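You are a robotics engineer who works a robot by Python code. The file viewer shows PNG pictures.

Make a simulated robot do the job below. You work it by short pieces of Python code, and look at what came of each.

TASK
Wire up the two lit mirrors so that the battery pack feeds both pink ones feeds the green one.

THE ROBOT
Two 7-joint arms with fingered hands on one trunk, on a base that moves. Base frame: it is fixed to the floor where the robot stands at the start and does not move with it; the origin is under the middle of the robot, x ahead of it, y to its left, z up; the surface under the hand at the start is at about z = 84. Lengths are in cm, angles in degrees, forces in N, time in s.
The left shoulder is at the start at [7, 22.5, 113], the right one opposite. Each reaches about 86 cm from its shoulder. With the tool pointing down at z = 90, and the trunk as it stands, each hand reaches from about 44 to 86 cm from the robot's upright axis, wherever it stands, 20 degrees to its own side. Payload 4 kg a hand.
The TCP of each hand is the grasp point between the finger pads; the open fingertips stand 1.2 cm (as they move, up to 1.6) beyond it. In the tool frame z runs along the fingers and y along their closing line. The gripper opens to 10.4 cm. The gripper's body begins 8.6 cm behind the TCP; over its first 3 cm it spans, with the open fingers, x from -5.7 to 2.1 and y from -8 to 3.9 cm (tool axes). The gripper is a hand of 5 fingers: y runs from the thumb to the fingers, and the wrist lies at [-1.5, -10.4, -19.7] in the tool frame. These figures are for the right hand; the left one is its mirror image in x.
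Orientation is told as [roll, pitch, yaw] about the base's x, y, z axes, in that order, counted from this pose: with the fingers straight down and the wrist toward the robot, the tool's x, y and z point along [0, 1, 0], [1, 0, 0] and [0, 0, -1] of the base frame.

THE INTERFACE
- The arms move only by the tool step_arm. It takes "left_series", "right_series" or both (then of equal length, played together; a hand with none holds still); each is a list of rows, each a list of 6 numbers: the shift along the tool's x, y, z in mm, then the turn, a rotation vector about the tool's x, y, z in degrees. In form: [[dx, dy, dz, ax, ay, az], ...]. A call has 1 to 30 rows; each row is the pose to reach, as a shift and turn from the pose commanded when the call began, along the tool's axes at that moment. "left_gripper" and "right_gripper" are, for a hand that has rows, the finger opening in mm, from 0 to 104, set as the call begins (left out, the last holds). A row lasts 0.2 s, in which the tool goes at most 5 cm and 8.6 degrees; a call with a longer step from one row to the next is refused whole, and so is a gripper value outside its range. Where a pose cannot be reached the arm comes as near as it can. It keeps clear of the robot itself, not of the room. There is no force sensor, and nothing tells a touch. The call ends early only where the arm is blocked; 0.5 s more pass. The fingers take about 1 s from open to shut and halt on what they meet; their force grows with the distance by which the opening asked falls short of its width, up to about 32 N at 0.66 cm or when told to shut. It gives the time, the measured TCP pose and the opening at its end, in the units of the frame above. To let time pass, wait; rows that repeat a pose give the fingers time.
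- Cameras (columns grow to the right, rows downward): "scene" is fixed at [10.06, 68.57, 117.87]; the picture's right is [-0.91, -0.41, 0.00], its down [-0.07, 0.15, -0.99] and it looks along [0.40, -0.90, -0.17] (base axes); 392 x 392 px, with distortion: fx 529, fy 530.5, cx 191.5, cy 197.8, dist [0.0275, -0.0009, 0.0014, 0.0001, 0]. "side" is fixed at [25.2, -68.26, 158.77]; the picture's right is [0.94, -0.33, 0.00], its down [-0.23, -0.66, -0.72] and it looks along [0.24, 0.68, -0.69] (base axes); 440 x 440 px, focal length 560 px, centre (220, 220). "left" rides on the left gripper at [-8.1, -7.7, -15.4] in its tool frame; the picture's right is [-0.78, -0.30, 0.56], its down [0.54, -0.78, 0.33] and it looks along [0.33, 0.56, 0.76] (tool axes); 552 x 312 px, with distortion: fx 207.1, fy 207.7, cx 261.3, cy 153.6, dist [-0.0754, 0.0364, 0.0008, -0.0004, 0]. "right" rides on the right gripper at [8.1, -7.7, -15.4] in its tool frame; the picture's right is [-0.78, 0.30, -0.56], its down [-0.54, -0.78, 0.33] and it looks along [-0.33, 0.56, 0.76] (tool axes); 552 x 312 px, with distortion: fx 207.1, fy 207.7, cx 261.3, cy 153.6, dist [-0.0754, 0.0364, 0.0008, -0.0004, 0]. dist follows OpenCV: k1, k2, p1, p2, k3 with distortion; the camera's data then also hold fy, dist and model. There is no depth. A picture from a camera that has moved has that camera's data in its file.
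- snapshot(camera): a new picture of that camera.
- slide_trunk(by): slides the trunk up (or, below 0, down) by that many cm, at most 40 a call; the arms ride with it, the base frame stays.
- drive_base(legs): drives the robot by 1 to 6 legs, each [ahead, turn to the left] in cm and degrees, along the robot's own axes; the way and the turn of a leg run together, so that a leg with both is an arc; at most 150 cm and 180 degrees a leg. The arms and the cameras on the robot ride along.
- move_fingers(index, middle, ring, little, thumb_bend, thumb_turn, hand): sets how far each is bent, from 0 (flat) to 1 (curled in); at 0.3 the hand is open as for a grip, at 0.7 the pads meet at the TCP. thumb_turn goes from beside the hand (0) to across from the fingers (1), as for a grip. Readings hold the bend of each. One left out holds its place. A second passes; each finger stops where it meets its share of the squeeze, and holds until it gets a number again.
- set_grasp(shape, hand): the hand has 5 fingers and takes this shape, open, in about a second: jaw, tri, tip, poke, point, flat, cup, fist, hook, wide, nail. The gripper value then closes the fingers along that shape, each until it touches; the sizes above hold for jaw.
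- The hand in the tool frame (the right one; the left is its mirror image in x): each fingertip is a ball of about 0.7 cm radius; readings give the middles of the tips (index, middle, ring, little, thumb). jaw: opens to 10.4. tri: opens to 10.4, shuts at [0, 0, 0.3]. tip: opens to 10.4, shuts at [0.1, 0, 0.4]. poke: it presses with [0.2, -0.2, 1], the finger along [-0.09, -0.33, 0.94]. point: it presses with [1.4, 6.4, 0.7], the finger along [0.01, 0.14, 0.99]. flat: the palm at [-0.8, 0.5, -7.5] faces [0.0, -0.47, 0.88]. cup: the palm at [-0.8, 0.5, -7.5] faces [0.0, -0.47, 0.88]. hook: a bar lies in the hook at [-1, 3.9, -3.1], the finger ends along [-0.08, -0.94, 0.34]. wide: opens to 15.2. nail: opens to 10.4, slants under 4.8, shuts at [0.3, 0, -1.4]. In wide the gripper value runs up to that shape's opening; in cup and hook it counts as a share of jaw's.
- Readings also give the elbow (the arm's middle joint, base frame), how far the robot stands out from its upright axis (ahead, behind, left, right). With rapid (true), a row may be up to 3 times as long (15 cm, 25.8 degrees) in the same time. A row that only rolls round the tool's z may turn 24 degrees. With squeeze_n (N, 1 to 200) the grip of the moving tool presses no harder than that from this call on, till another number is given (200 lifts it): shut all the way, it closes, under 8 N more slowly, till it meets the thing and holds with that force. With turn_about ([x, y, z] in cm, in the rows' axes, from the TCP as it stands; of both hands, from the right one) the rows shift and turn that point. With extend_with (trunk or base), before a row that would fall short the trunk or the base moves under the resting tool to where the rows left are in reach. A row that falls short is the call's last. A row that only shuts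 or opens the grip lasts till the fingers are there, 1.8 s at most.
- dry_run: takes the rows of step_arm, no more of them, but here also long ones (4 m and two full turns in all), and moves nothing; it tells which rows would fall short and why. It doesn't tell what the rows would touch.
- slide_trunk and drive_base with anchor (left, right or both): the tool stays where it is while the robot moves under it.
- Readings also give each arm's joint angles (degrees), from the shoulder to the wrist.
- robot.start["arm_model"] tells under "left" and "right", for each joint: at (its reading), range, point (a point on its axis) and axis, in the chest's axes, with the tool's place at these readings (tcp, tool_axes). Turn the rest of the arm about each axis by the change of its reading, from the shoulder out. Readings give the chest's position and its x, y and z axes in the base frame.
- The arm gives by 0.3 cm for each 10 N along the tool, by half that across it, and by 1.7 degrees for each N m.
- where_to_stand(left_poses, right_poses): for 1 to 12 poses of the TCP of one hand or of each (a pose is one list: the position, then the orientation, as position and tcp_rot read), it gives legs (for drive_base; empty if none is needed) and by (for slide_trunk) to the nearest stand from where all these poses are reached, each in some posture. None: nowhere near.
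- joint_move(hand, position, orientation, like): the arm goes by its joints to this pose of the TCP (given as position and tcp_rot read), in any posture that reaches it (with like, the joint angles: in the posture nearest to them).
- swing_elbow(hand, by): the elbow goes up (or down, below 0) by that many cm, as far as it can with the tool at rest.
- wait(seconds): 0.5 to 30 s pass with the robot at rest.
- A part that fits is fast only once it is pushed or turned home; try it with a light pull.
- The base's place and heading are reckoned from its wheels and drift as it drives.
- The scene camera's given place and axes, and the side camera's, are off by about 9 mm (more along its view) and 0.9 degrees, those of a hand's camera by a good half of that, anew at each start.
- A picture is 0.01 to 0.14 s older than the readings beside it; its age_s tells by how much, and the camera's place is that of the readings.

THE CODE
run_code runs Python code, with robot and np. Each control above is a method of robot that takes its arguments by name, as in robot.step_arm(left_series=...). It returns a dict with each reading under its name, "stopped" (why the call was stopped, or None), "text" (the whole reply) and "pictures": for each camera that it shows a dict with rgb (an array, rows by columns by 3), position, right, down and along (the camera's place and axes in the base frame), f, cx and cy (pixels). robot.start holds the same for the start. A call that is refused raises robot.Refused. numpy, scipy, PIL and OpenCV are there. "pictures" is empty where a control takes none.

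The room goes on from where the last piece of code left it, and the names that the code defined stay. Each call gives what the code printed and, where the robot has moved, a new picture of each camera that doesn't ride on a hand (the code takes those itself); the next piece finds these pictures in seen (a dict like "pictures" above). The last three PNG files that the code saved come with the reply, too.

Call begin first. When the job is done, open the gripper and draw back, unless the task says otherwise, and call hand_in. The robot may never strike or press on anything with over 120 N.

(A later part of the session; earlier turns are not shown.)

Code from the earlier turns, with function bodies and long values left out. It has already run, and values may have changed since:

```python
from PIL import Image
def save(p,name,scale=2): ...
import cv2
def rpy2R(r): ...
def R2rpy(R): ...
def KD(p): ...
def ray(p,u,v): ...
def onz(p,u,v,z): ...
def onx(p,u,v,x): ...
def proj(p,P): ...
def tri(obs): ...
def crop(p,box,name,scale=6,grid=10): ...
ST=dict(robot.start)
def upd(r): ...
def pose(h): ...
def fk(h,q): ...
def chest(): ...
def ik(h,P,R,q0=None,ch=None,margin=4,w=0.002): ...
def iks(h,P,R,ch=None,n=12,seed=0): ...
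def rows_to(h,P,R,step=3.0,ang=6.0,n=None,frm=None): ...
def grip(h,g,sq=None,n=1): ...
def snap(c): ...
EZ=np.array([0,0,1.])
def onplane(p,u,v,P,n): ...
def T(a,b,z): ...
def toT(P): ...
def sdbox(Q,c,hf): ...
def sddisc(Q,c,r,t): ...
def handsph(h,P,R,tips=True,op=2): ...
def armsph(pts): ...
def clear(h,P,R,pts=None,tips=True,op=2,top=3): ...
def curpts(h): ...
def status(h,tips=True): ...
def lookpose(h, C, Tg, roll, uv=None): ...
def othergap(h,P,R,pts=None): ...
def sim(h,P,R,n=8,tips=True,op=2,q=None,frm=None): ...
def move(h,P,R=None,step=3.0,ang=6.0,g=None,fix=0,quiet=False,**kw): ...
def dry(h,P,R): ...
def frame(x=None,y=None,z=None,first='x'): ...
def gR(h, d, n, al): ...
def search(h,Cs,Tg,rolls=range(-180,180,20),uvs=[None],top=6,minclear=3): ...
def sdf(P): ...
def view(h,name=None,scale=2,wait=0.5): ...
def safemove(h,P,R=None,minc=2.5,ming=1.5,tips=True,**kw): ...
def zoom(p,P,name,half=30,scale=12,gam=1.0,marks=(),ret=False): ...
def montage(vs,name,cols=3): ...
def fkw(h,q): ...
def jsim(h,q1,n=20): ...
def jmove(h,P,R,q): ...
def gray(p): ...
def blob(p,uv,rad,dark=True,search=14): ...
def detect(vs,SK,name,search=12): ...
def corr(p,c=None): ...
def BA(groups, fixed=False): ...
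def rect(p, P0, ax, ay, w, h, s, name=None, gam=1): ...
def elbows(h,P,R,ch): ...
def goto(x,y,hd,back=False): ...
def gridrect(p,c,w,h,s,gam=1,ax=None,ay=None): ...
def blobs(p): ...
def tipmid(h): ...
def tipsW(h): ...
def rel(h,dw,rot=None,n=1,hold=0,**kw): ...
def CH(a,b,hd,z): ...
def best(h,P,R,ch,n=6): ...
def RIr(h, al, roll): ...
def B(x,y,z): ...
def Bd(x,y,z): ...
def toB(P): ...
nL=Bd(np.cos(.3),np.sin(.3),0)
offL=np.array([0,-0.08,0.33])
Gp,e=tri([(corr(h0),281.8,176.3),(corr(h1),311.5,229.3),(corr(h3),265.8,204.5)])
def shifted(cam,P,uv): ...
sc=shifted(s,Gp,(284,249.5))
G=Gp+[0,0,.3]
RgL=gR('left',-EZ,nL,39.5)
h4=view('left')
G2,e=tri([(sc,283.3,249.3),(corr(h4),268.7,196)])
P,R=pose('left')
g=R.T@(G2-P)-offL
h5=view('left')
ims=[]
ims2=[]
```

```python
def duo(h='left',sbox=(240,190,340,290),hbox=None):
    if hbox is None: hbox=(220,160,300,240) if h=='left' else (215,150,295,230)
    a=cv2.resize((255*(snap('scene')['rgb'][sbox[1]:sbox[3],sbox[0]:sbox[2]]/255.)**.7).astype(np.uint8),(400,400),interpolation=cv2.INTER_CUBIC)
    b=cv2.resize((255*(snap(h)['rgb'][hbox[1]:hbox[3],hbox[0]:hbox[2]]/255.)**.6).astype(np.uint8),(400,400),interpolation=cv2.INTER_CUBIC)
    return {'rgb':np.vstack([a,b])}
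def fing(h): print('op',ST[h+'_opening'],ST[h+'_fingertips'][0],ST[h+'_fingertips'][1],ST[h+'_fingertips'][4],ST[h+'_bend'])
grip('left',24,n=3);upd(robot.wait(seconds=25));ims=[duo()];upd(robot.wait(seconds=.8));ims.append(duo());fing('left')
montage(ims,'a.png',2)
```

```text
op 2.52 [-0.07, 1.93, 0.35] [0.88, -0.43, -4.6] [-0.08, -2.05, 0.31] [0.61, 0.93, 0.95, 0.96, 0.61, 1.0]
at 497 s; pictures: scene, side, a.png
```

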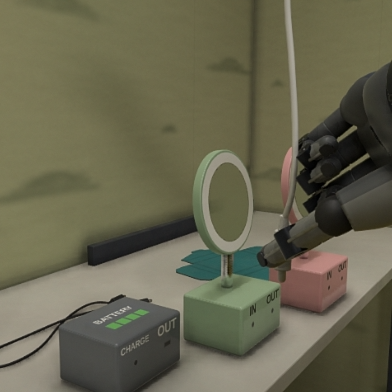

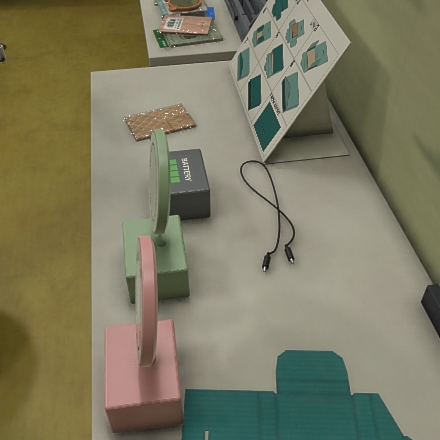

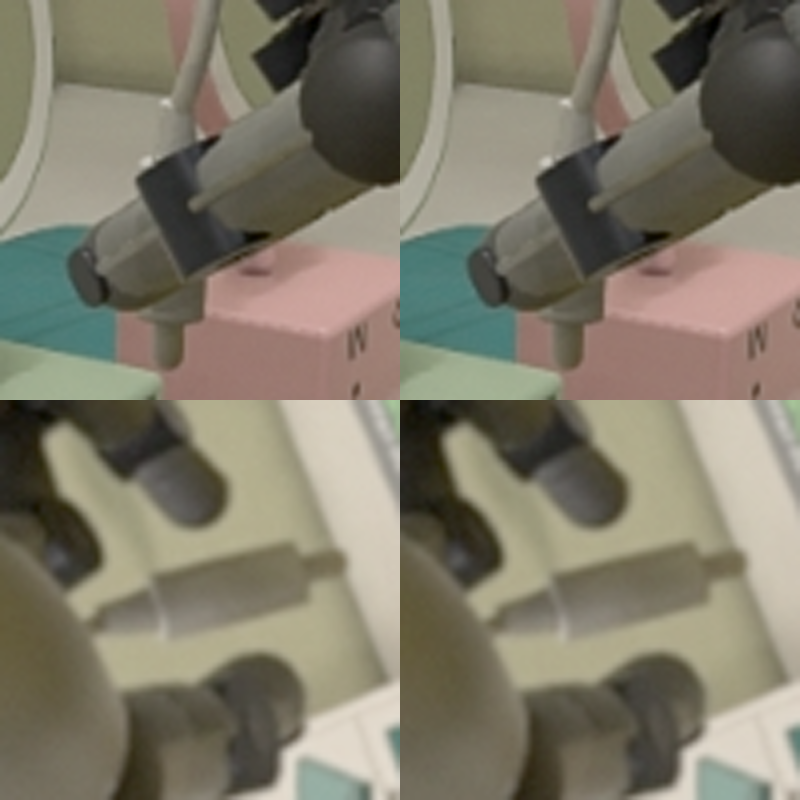

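```python
rel('left',nL*0.15,n=2);upd(robot.wait(seconds=3))
grip('left',0,sq=8,n=5);ims=[duo()];fing('left')
for w in [2,8,20]:
    upd(robot.wait(seconds=w));ims.append(duo());fing('left')
montage(ims,'a.png',4)
```

```text
op 0.54 [-0.03, 1.24, 0.37] [0.73, -0.37, -5.78] [-0.04, -0.98, 0.33] [0.65, 1.0, 1.0, 1.0, 0.69, 1.0]
op 0.54 [-0.03, 1.24, 0.37] [0.75, -0.13, -5.98] [-0.04, -0.98, 0.33] [0.65, 1.0, 1.0, 1.0, 0.69, 1.0]
op 0.54 [-0.03, 1.24, 0.37] [0.75, -0.13, -5.98] [-0.04, -0.98, 0.33] [0.65, 1.0, 1.0, 1.0, 0.69, 1.0]
op 0.54 [-0.03, 1.24, 0.37] [0.75, -0.13, -5.98] [-0.04, -0.98, 0.33] [0.65, 1.0, 1.0, 1.0, 0.69, 1.0]
at 536 s; pictures: scene, side, a.png
```

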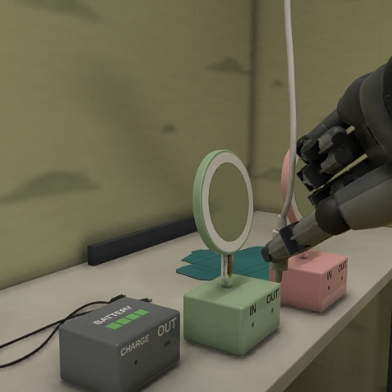

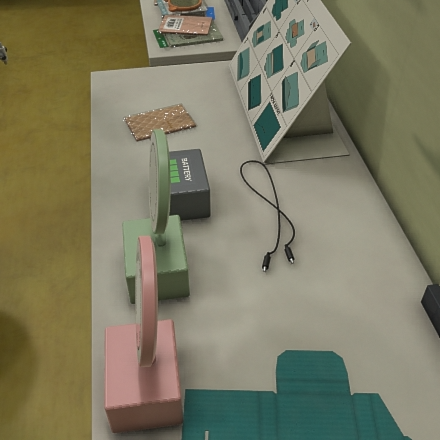

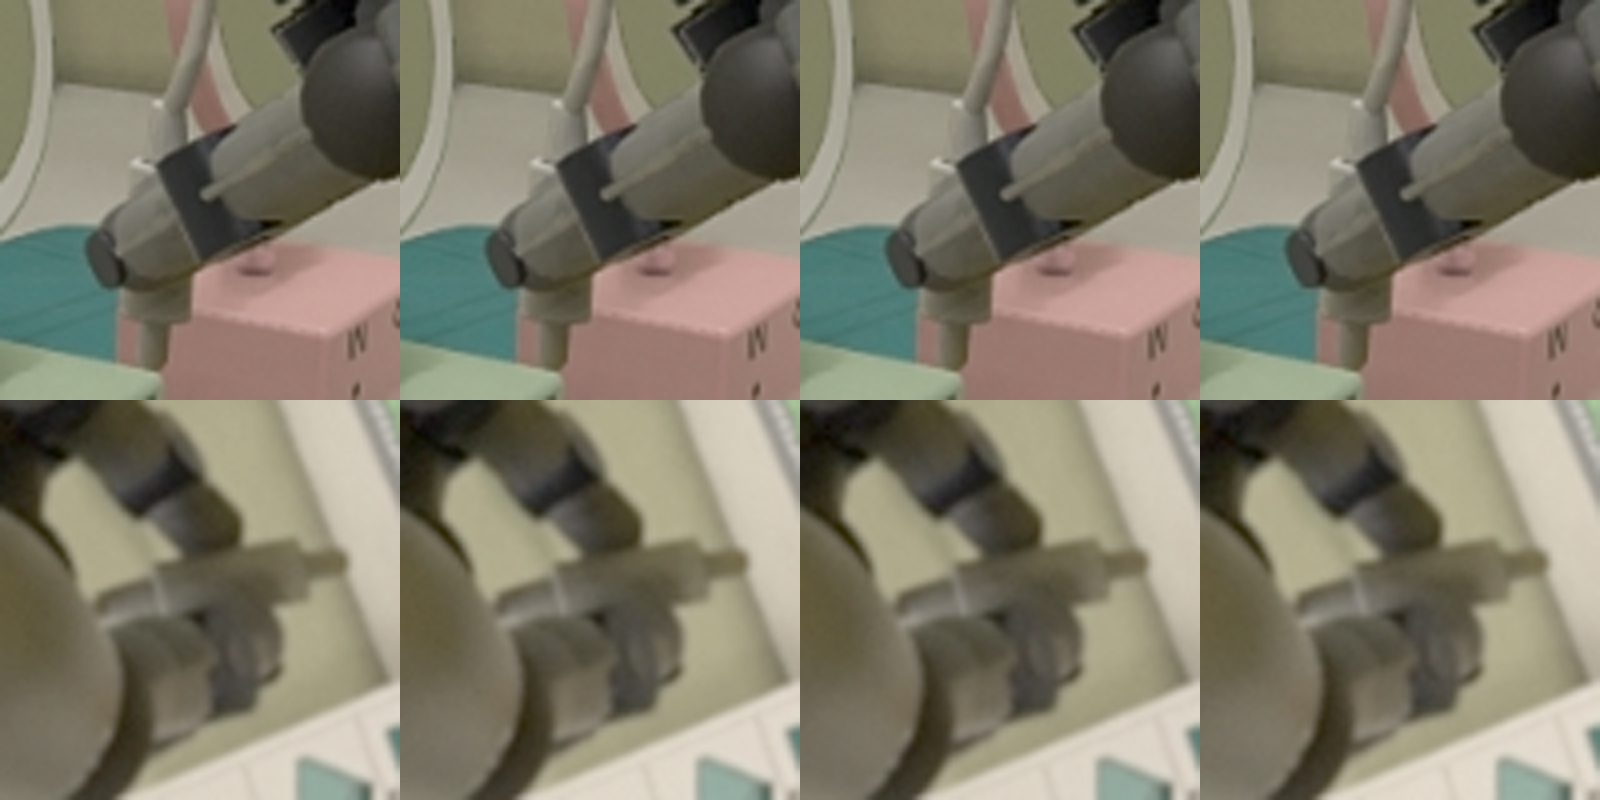

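```python
def squeeze(h,sq,n=5): return upd(robot.step_arm(**{h+'_series':[[0,0,0,0,0,0]]*n},squeeze_n=sq))
ims=[duo()]
for sq in [11,14]:
    squeeze('left',sq);upd(robot.wait(seconds=3));ims.append(duo());fing('left')
upd(robot.wait(seconds=15));ims.append(duo());fing('left')
montage(ims,'a.png',4)
```

```text
op 0.47 [-0.18, 1.18, 0.41] [0.75, -0.13, -5.98] [-0.1, -0.89, 0.28] [0.65, 1.0, 1.0, 1.0, 0.69, 1.0]
op 0.53 [-0.04, 1.19, 0.35] [0.75, -0.13, -5.98] [-0.11, -0.9, 0.33] [0.66, 1.0, 1.0, 1.0, 0.69, 1.0]
op 0.28 [-0.04, 1.19, 0.35] [0.75, -0.13, -5.98] [0.0, -0.91, 0.37] [0.65, 1.0, 1.0, 1.0, 0.7, 1.0]
at 561 s; pictures: scene, side, a.png
```

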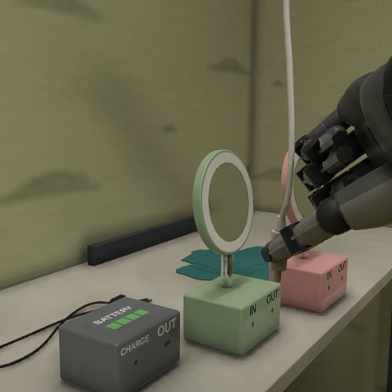

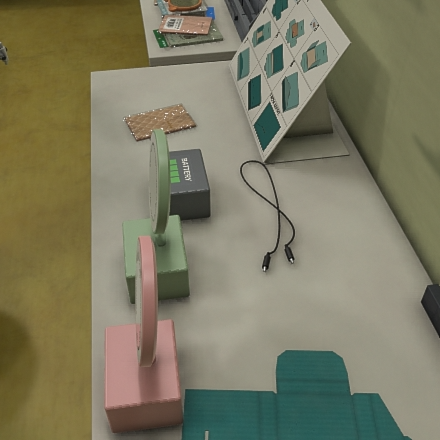

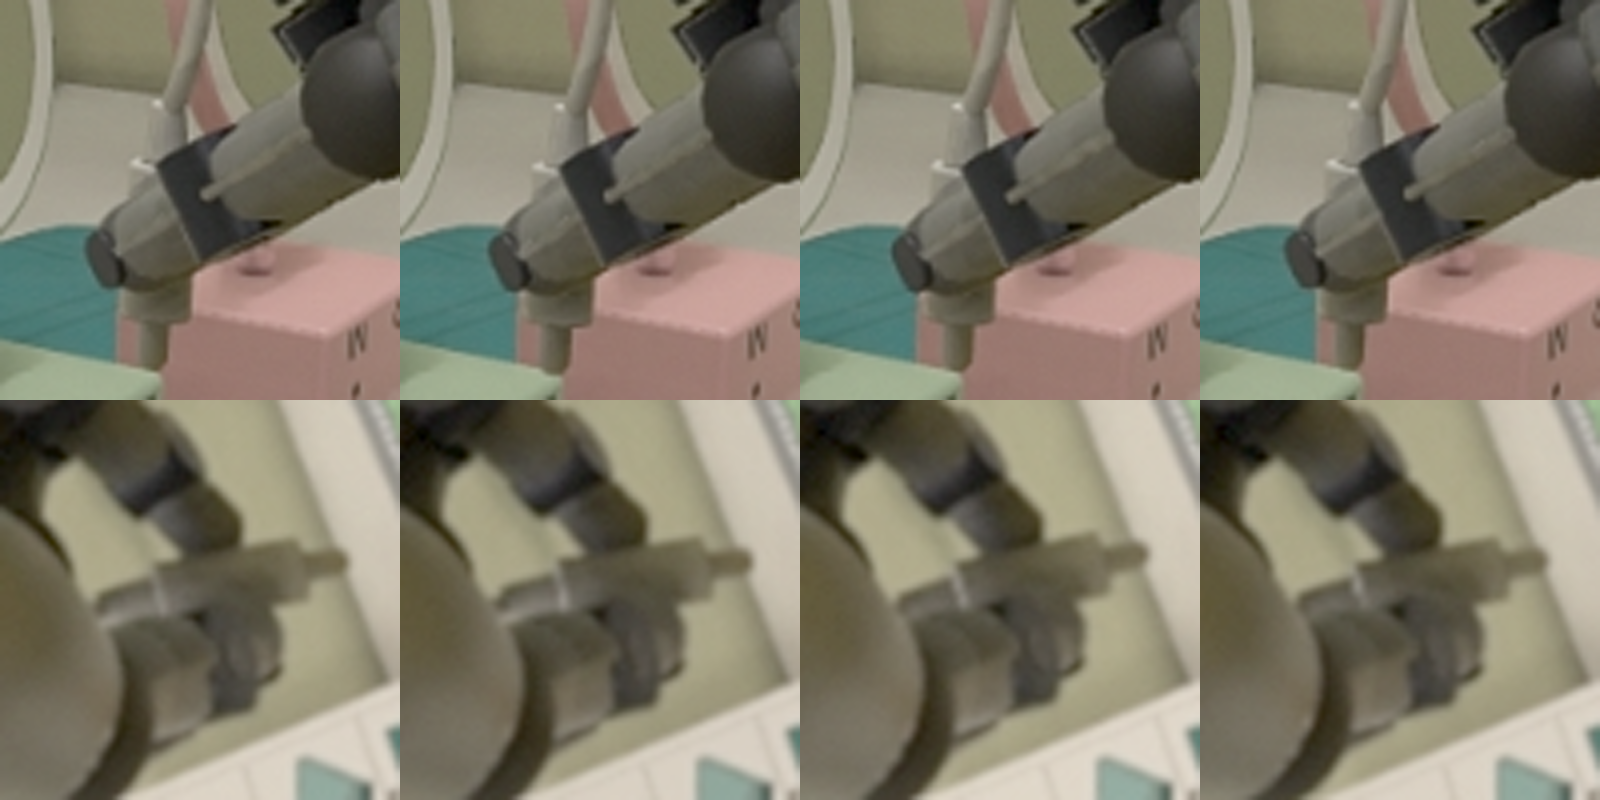

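```python
def seq(h,n=6,dt=.5,box=None,sc=4):
    if box is None: box=(235,175,300,225) if h=='left' else (210,165,275,215)
    ims=[]
    for i in range(n):
        upd(robot.wait(seconds=dt));ims.append({'rgb':cv2.resize((255*(snap(h)['rgb'][box[1]:box[3],box[0]:box[2]]/255.)**.6).astype(np.uint8),None,fx=sc,fy=sc,interpolation=cv2.INTER_CUBIC)})
    return ims
a=seq('left');squeeze('left',9);b=seq('left');fing('left');c_=seq('left',dt=1.5)
montage(a+b+c_,'a.png',6)
```

```text
op 0.46 [0.03, 1.25, 0.44] [0.78, -0.35, -5.54] [-0.01, -0.94, 0.23] [0.64, 0.99, 1.0, 1.0, 0.69, 1.0]
at 579 s; pictures: scene, side, a.png
```

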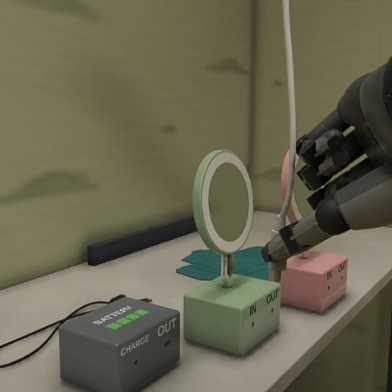

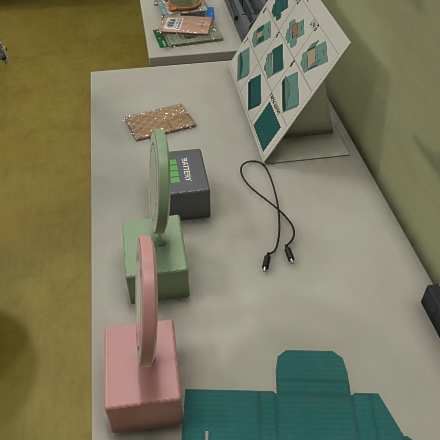

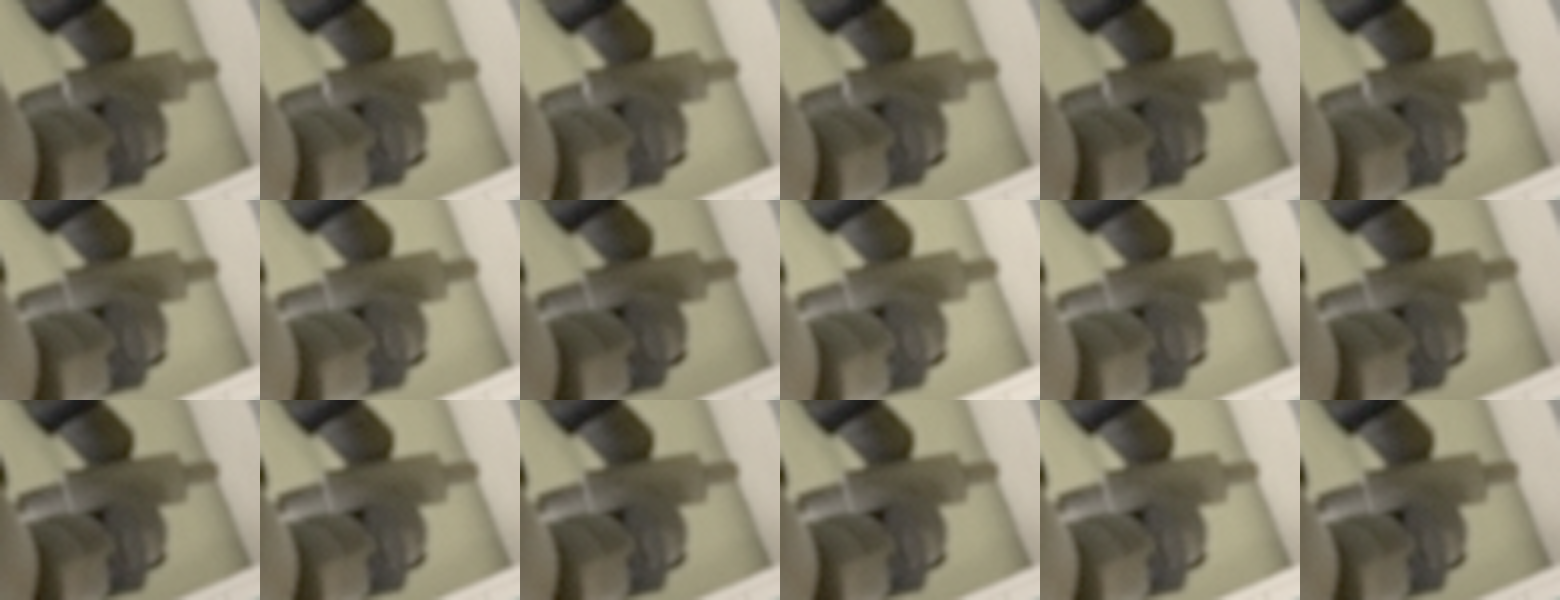

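```python
squeeze('left',11)
safemove('left',B(48,12,-18),step=1.5);status('left')
safemove('right',B(68,-6,5),step=2);status('right')
safemove('right',B(66,-10,-22),gR('right',Bd(0,1,0),Bd(.7,0,-1),20),step=2);status('right')
view('left','a.png');view('right','b.png')
```

```text
moved left err 0.06 0.4
left P [ 11.74  49.51 125.46] T [  2.25  50.83 125.46] rpy [50.9, 0.5, -98.4] op 0.55 q [41.5, 45.6, -48.6, 141.3, 25.9, -75.2, -16.6] elb [4.62, 89.56, 126.22] [(46.0, 'table', 'itip'), (53.0, 'bbox', 'itip'), (53.6, 'gdisc', 'itip')]
moved right err 0.05 0.0
right P [ 22.09  24.69 148.68] T [ 17.07  28.39 148.68] rpy [19.9, -58.8, -25.4] op 0.55 q [75.8, 35.1, -61.5, 106.6, 2.9, -51.6, 77.2] elb [-23.11, 8.43, 137.37] [(45.3, 'gdisc', 'ttip'), (57.0, 'pdisc', 'little'), (58.9, 'gstem', 'ttip')]
moved right err 0.27 0.1
right P [ 18.48  21.69 121.17] T [ 14.09  24.77 121.17] rpy [20.1, -34.9, -25.7] op 0.56 q [54.8, 41.9, -68.0, 104.1, 1.2, -43.7, 84.9] elb [-29.9, 8.41, 129.19] [(27.2, 'gdisc', 'little'), (36.9, 'bbox', 'itip'), (37.0, 'gbox', 'ttip')]
at 593 s; pictures: scene, side, a.png, b.png
```

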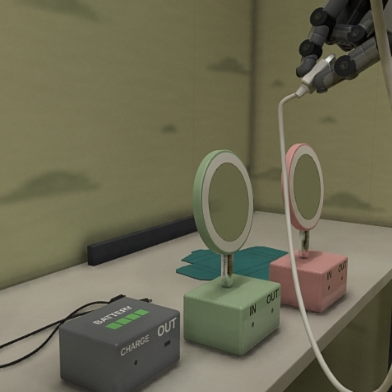

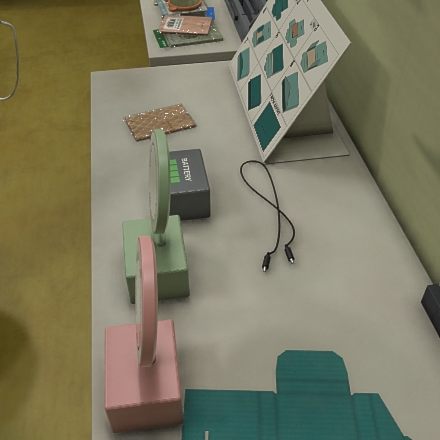

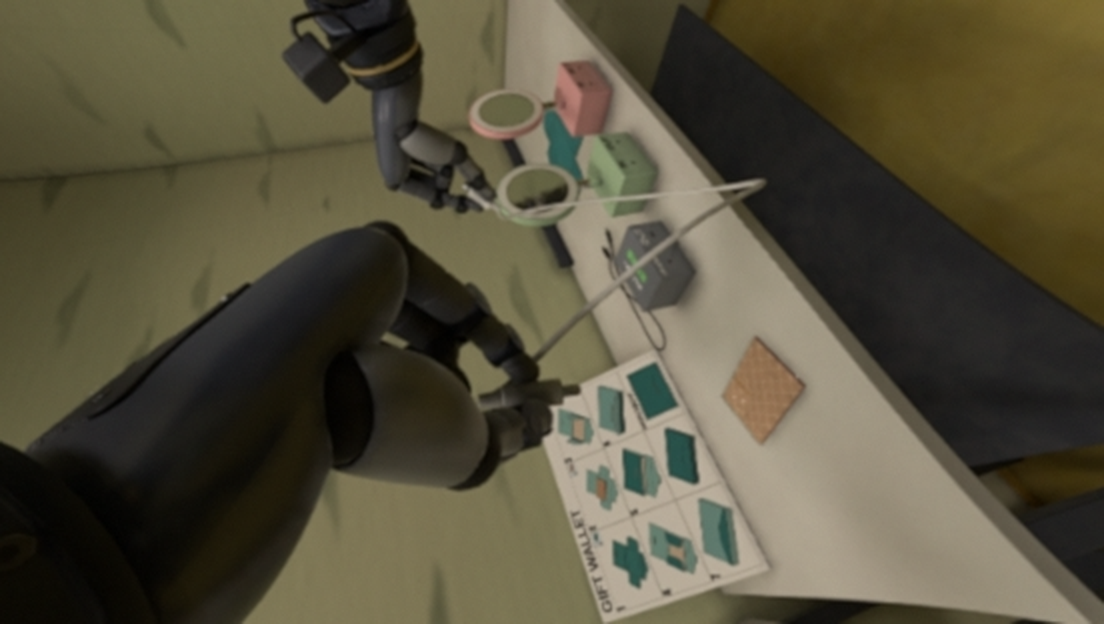

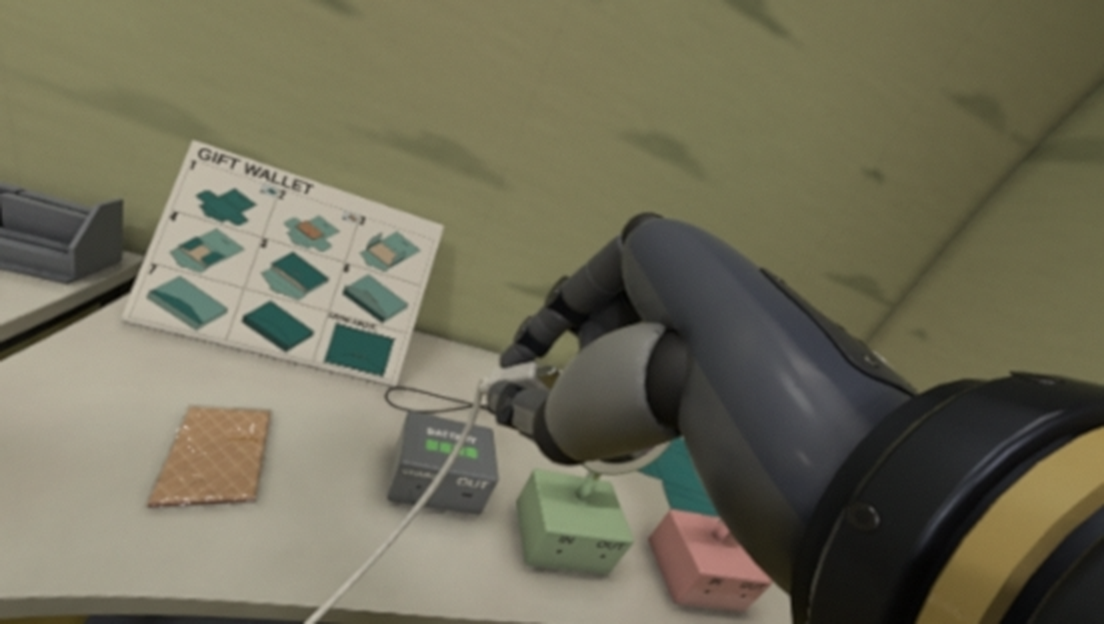

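```python
RhL=gR('left',Bd(0,-1,0),Bd(1,0,-.8),40)
safemove('right',B(64,-12,-32),step=2)
safemove('left',B(54,10,0),RhL,step=1.5,ang=4);status('left');view('left','a.png')
```

```text
moved right err 0.27 0.1
moved left err 0.3 0.5
left P [ 16.44  45.13 143.13] T [  7.69  47.41 143.13] rpy [-40.6, -51.6, -25.4] op 0.55 q [29.6, 25.5, -10.5, 132.5, 34.7, -53.4, 36.0] elb [0.3, 82.16, 118.53] [(45.8, 'table', 'elbow'), (56.9, 'gdisc', 'ttip'), (61.9, 'bbox', 'ttip')]
at 601 s; pictures: scene, side, a.png
```

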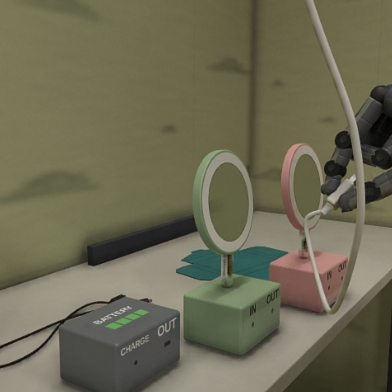

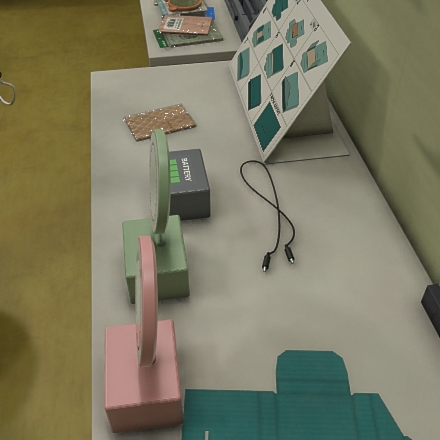

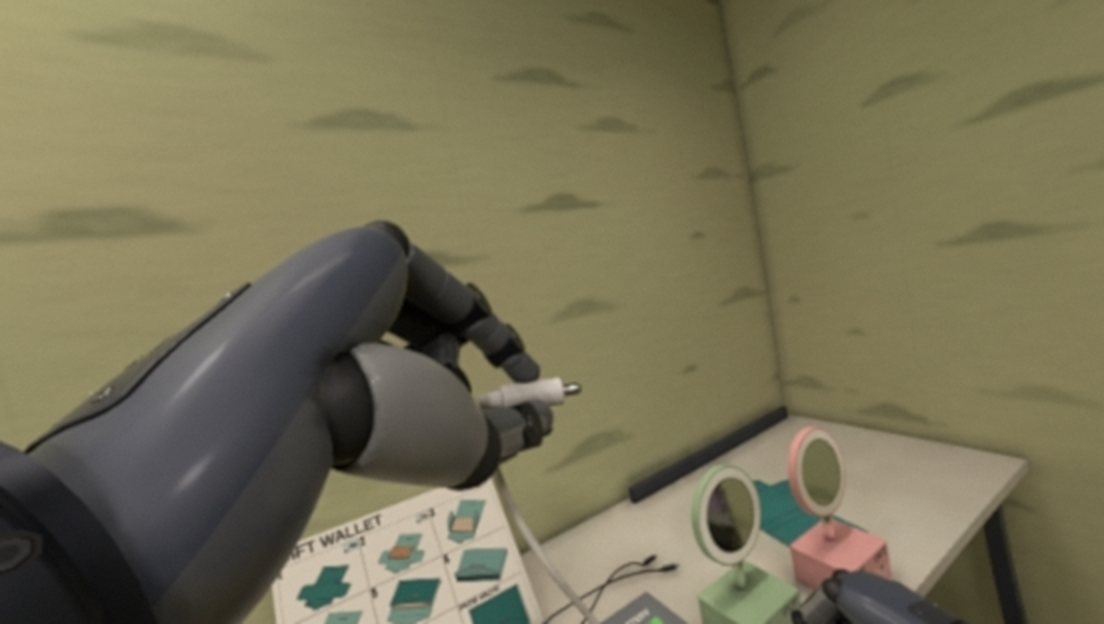

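```python
safemove('right',B(60,-3,-29),step=1.5)
safemove('left',B(59.5,-2.5,22),step=1.5,ang=4);status('left');upd(robot.wait(seconds=2));view('right','a.png')
```

```text
moved right err 0.16 0.0
moved left err 0.29 0.1
left P [ 16.1   31.37 165.42] T [  9.94  33.83 165.42] rpy [-40.5, -51.5, -25.4] op 0.59 q [81.5, 12.3, -32.4, 102.1, 29.7, -67.1, 54.0] elb [11.1, 67.94, 140.13] [(55.1, 'table', 'elbow'), (64.0, 'gdisc', 'ttip'), (68.4, 'bbox', 'elbow')]
at 610 s; pictures: scene, side, a.png
```

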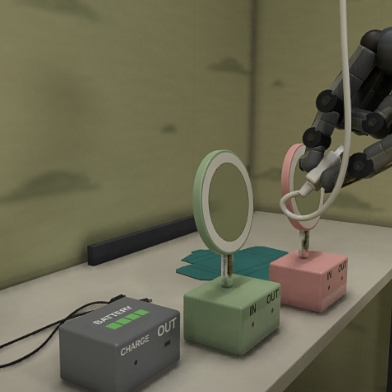

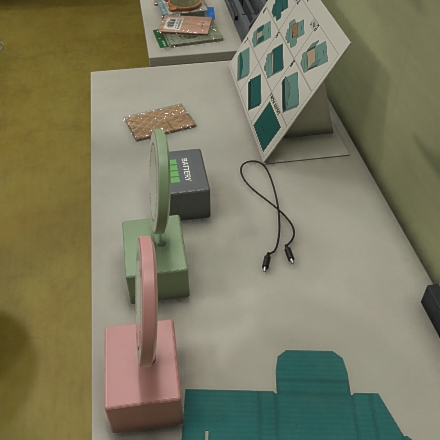

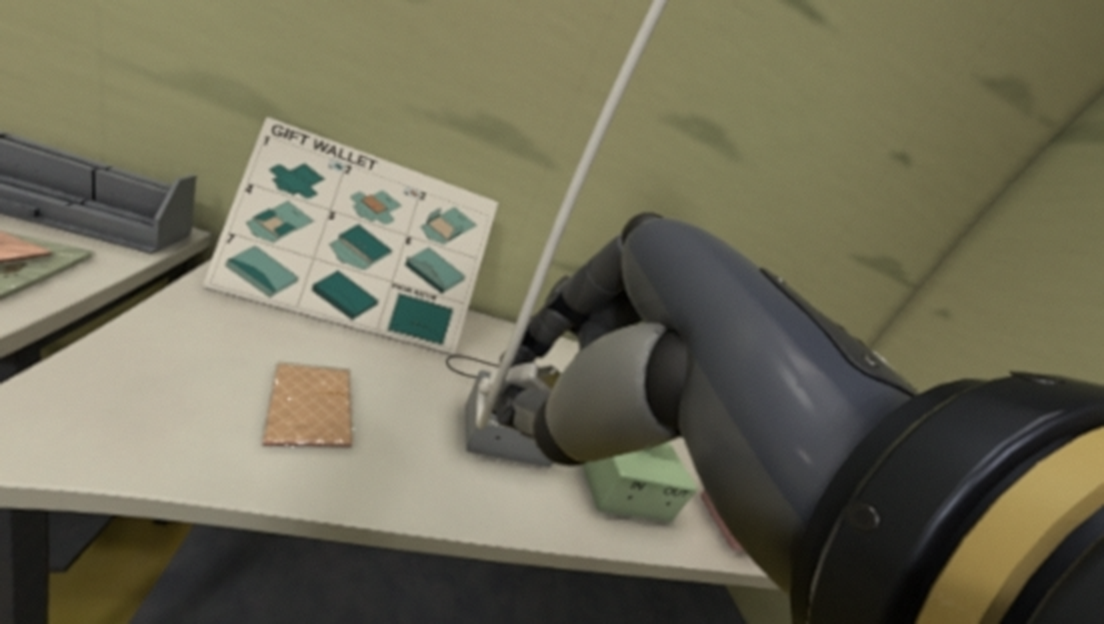

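```python
safemove('left',B(60.5,-2.5,25),step=1);upd(robot.wait(seconds=1))
grip('right',28,n=5);upd(robot.wait(seconds=2));save(snap('scene'),'a.png')
P,R=pose('right');safemove('right',P+Bd(-3,-8,4),step=1);view('left','b.png')
```

```text
moved left err 0.21 0.1
moved right err 0.13 0.1
at 619 s; pictures: scene, side, a.png, b.png
```

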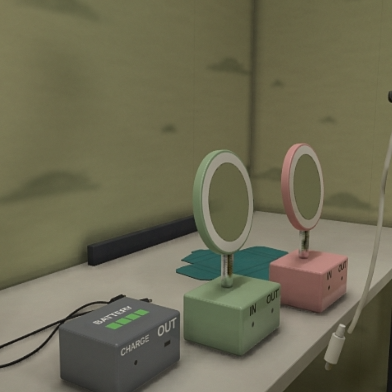

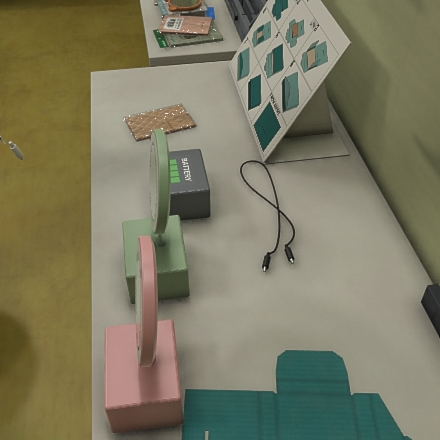

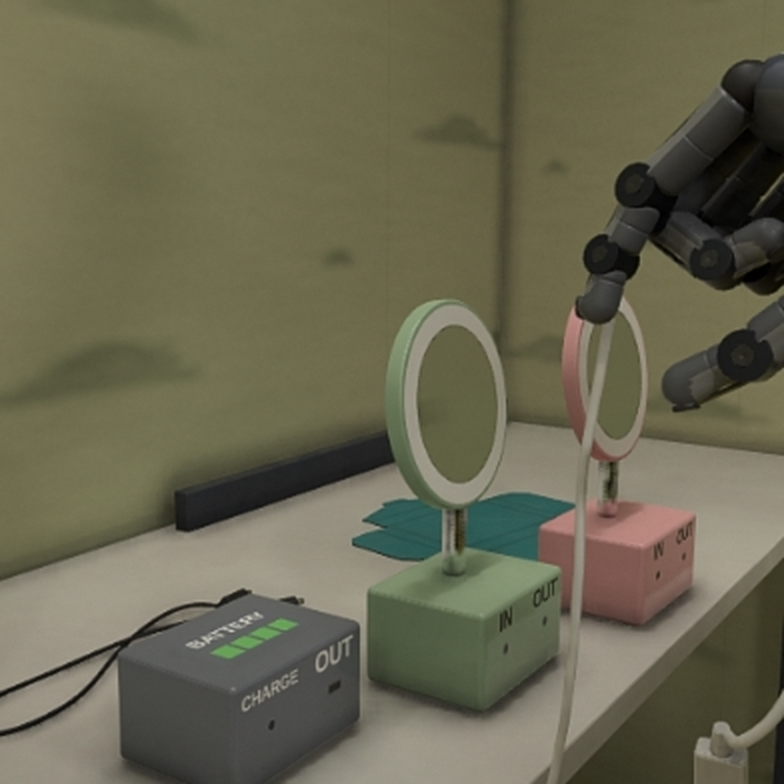

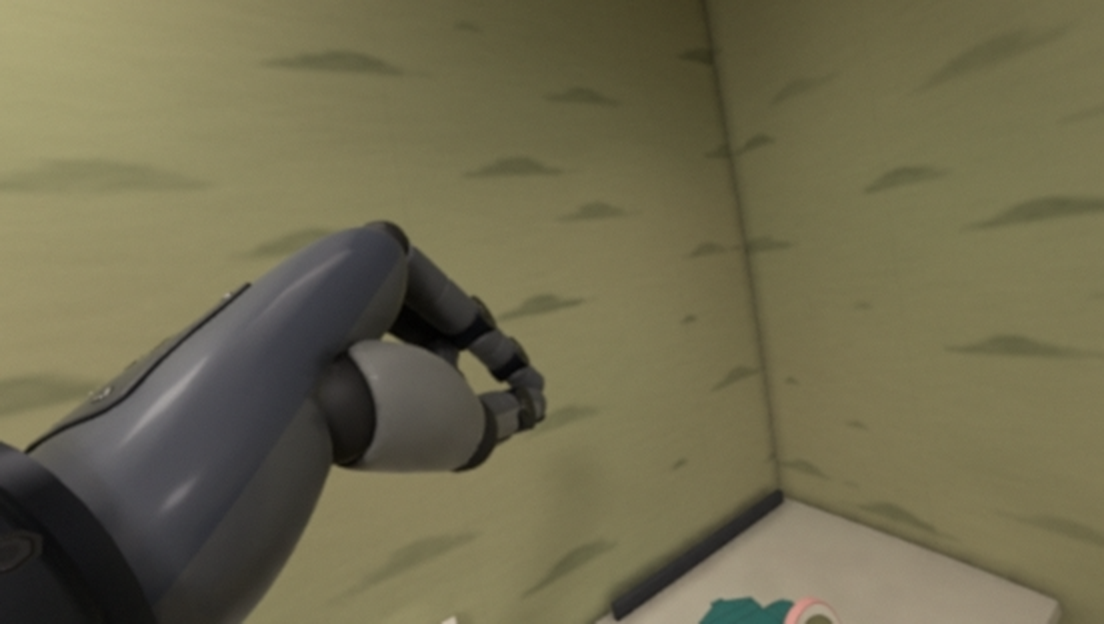

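```python
fing('left');fing('right');status('right')
view('right','a.png');upd(robot.wait(seconds=2));view('right','b.png')
```

```text
op 0.0 [-0.23, 0.5, 0.42] [0.85, -0.17, -5.81] [0.11, -0.31, 0.3] [0.7, 1.0, 1.0, 1.0, 0.7, 1.0]
op 2.58 [-0.01, 2.14, 0.36] [-0.93, -0.24, -4.8] [-0.06, -2.17, 0.37] [0.58, 0.93, 0.95, 0.96, 0.6, 1.0]
right P [ 10.17  25.04 118.48] T [  5.3   26.5  118.48] rpy [20.1, -34.9, -25.7] op 2.58 q [41.8, 48.8, -65.2, 120.6, -9.7, -50.4, 89.6] elb [-36.06, 7.87, 126.6] [(33.6, 'gdisc', 'itip'), (38.2, 'table', 'ttip'), (40.2, 'gbox', 'itip')]
at 624 s; pictures: scene, side, a.png, b.png
```

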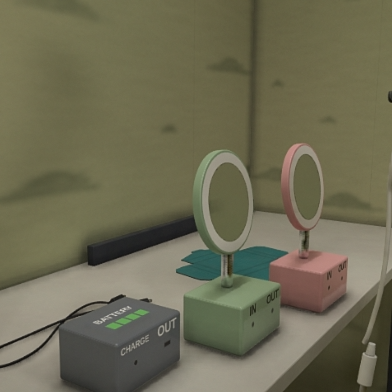

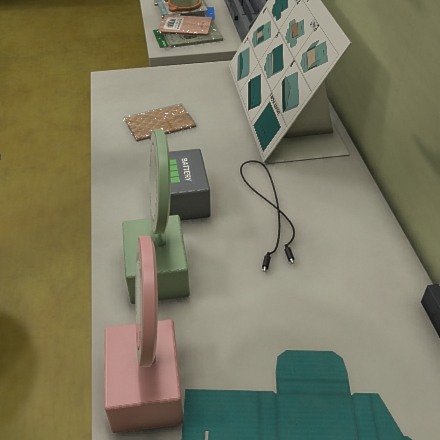

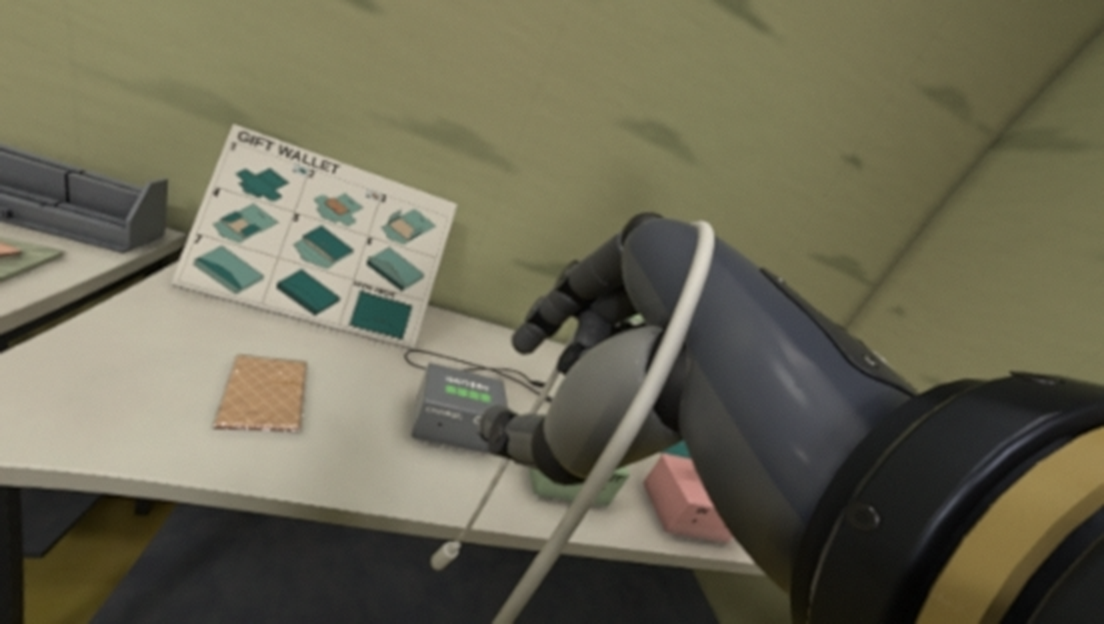

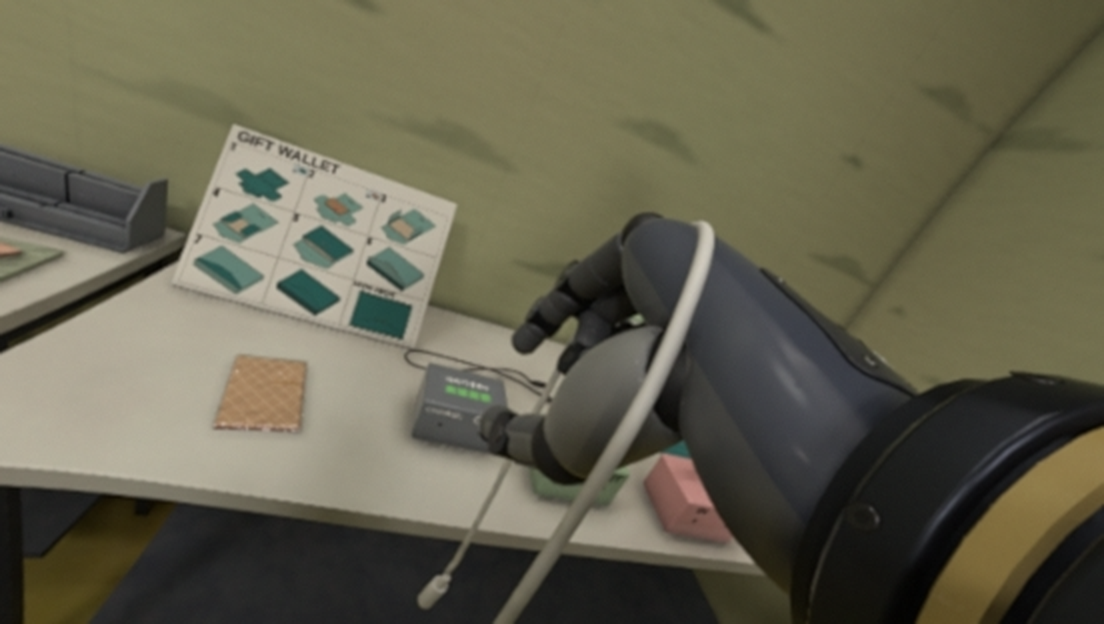

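```python
safemove('left',B(56,18,0),step=2);grip('left',34)
RgL=gR('left',-EZ,Bd(1,0,0),40)
safemove('left',B(52,20,-25),RgL,step=2,ang=4);status('left')
safemove('left',B(46,2,-38),RgL,step=1.5);status('left')
view('left','a.png');view('right','b.png')
```

```text
moved left err 0.14 0.2
moved left err 0.27 0.6
left P [ 18.69  55.13 118.36] T [  8.03  57.66 118.36] rpy [49.5, -0.1, -115.3] op 3.11 q [40.2, 69.5, -56.0, 124.0, 59.6, -29.0, -51.4] elb [1.15, 100.03, 134.35] [(36.8, 'table', 'ttip'), (48.3, 'bbox', 'itip'), (53.2, 'gdisc', 'itip')]
moved left err 0.14 0.3
left P [  5.73  41.47 105.66] T [ -2.14  41.81 105.66] rpy [50.2, 0.0, -115.8] op 3.11 q [19.0, 34.5, -58.9, 118.7, 8.7, -41.9, -33.8] elb [-3.82, 88.07, 117.46] [(32.9, 'table', 'ttip'), (43.4, 'bbox', 'itip'), (46.7, 'gdisc', 'itip')]
at 643 s; pictures: scene, side, a.png, b.png
```

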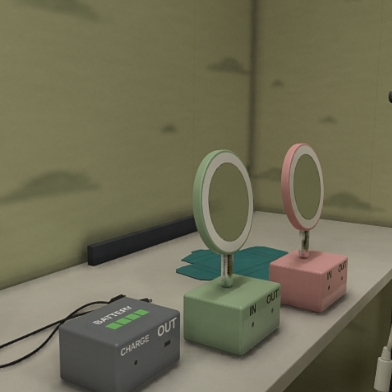

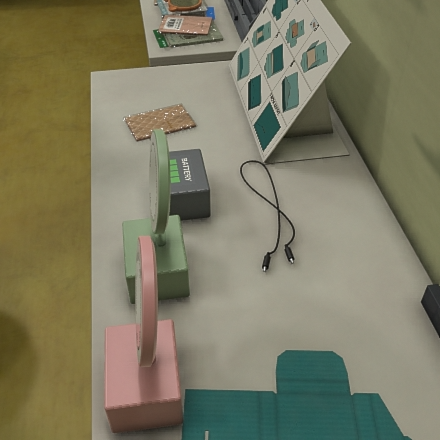

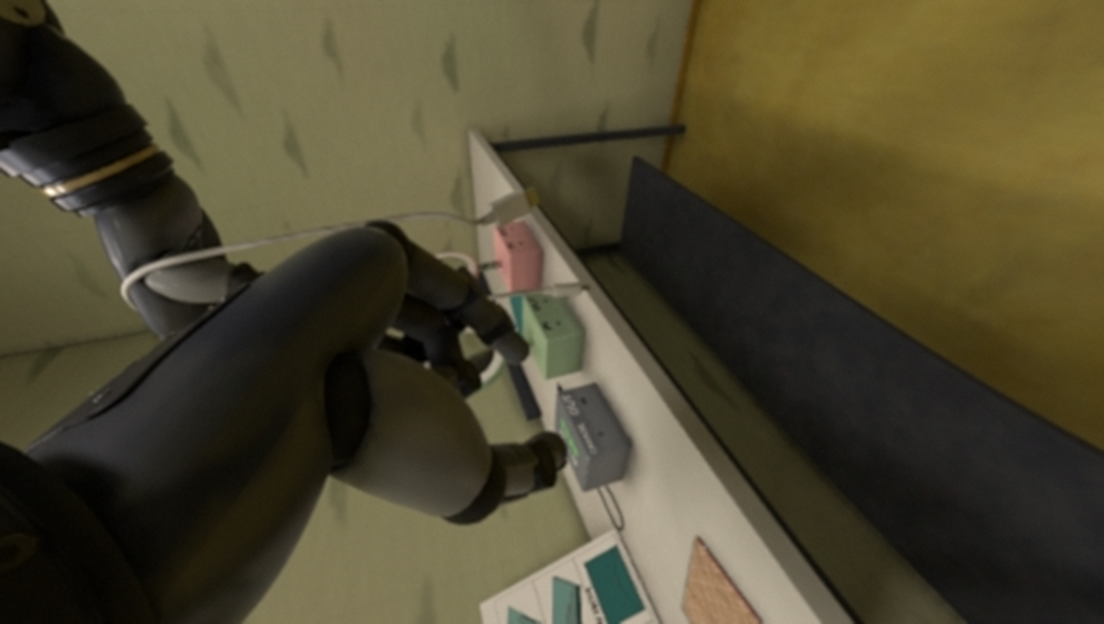

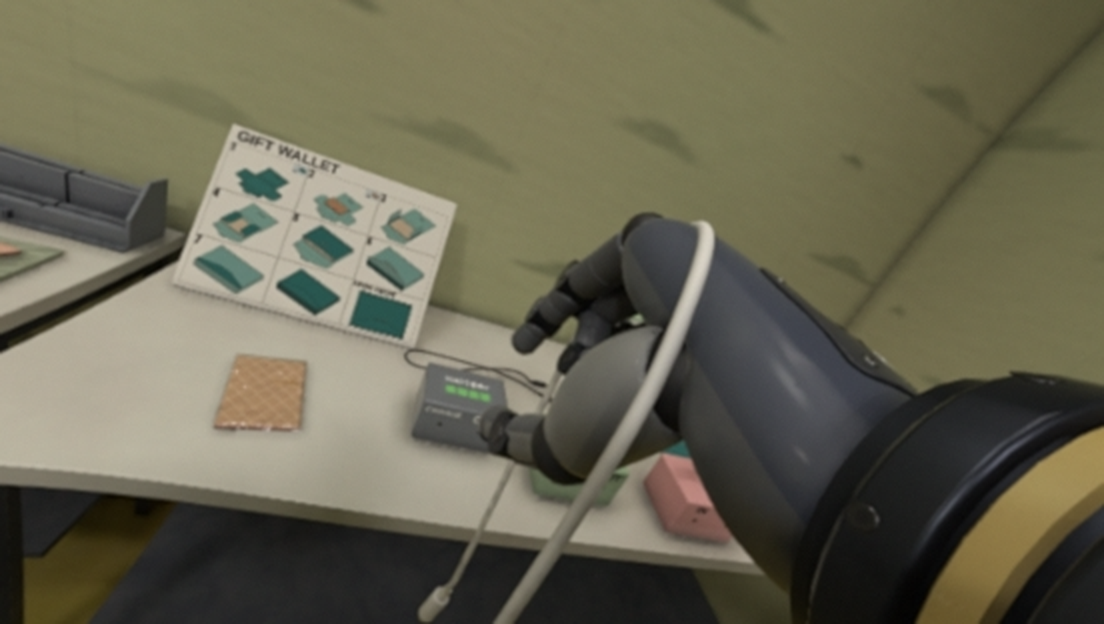

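```python
safemove('left',B(46,3,-32),RgL,step=1.5)
upd(robot.wait(seconds=30));upd(robot.wait(seconds=20))
montage(seq('left',n=6,dt=.5,box=(260,60,380,150),sc=3),'a.png',3)
u0=view('left','b.png')
```

```text
moved left err 0.23 0.3
at 700 s; pictures: scene, side, a.png, b.png
```

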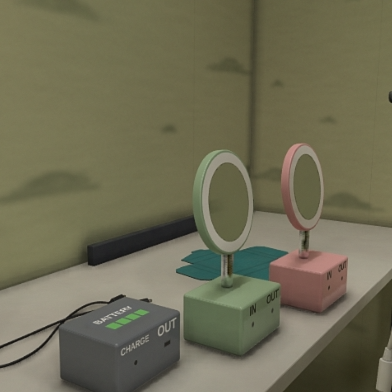

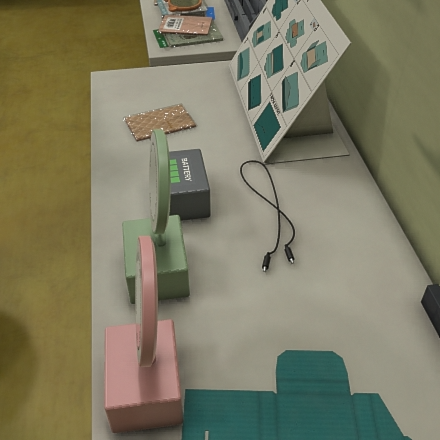

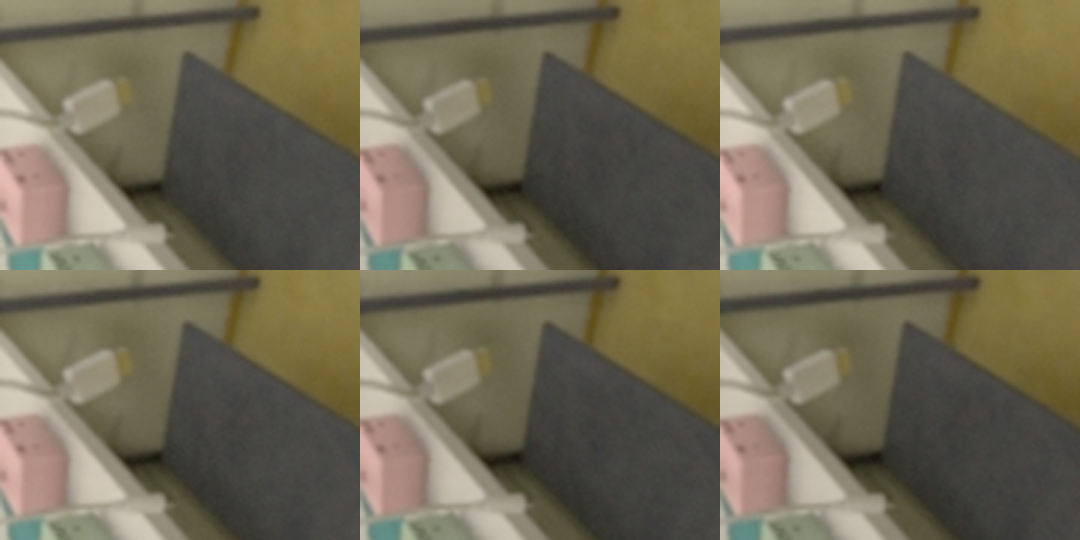

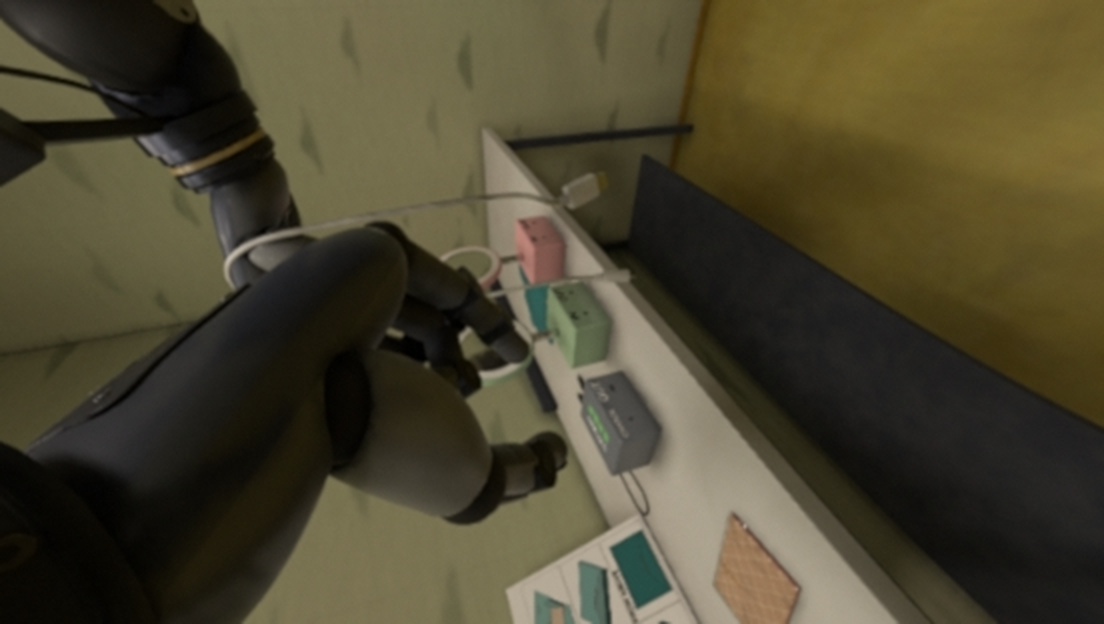

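```python
o,w=ray(corr(u0),290,95);print(toB(o),[toB(o+w*t) for t in (24,28,32)])
safemove('left',B(40,-6,-36),RgL,step=1.5);u1=view('left');status('left')
safemove('left',B(45,1,-37),gR('left',-EZ,Bd(np.cos(.5),-np.sin(.5),0),40),step=1.5,ang=4);u2=view('left');status('left')
Image.fromarray(np.vstack([cv2.resize(np.ascontiguousarray(u['rgb']).astype(np.uint8),None,fx=2,fy=2,interpolation=cv2.INTER_CUBIC) for u in (u1,u2)])).save('a.png')
```

```text
[ 30.07   9.93 -28.82] [array([ 44.01,  -7.1 , -38.4 ]), array([ 46.33,  -9.93, -39.99]), array([ 48.66, -12.77, -41.59])]
moved left err 0.16 0.3
left P [ -3.18  36.77 107.92] T [-10.01  35.52 107.92] rpy [50.0, 0.3, -115.6] op 3.11 q [16.3, 21.3, -65.6, 123.3, -4.8, -57.2, -30.0] elb [-7.39, 82.12, 113.32] [(40.5, 'table', 'ttip'), (49.8, 'bbox', 'ttip'), (50.2, 'gbox', 'itip')]
moved left err 0.2 0.4
left P [  4.31  40.9  106.28] T [ -3.43  40.98 106.28] rpy [50.1, -0.4, -144.2] op 3.11 q [55.2, 45.7, -93.2, 112.6, 59.1, -15.1, -66.7] elb [7.03, 88.03, 129.27] [(33.5, 'table', 'ttip'), (43.7, 'bbox', 'ttip'), (47.9, 'gdisc', 'ttip')]
at 705 s; pictures: scene, side, a.png
```

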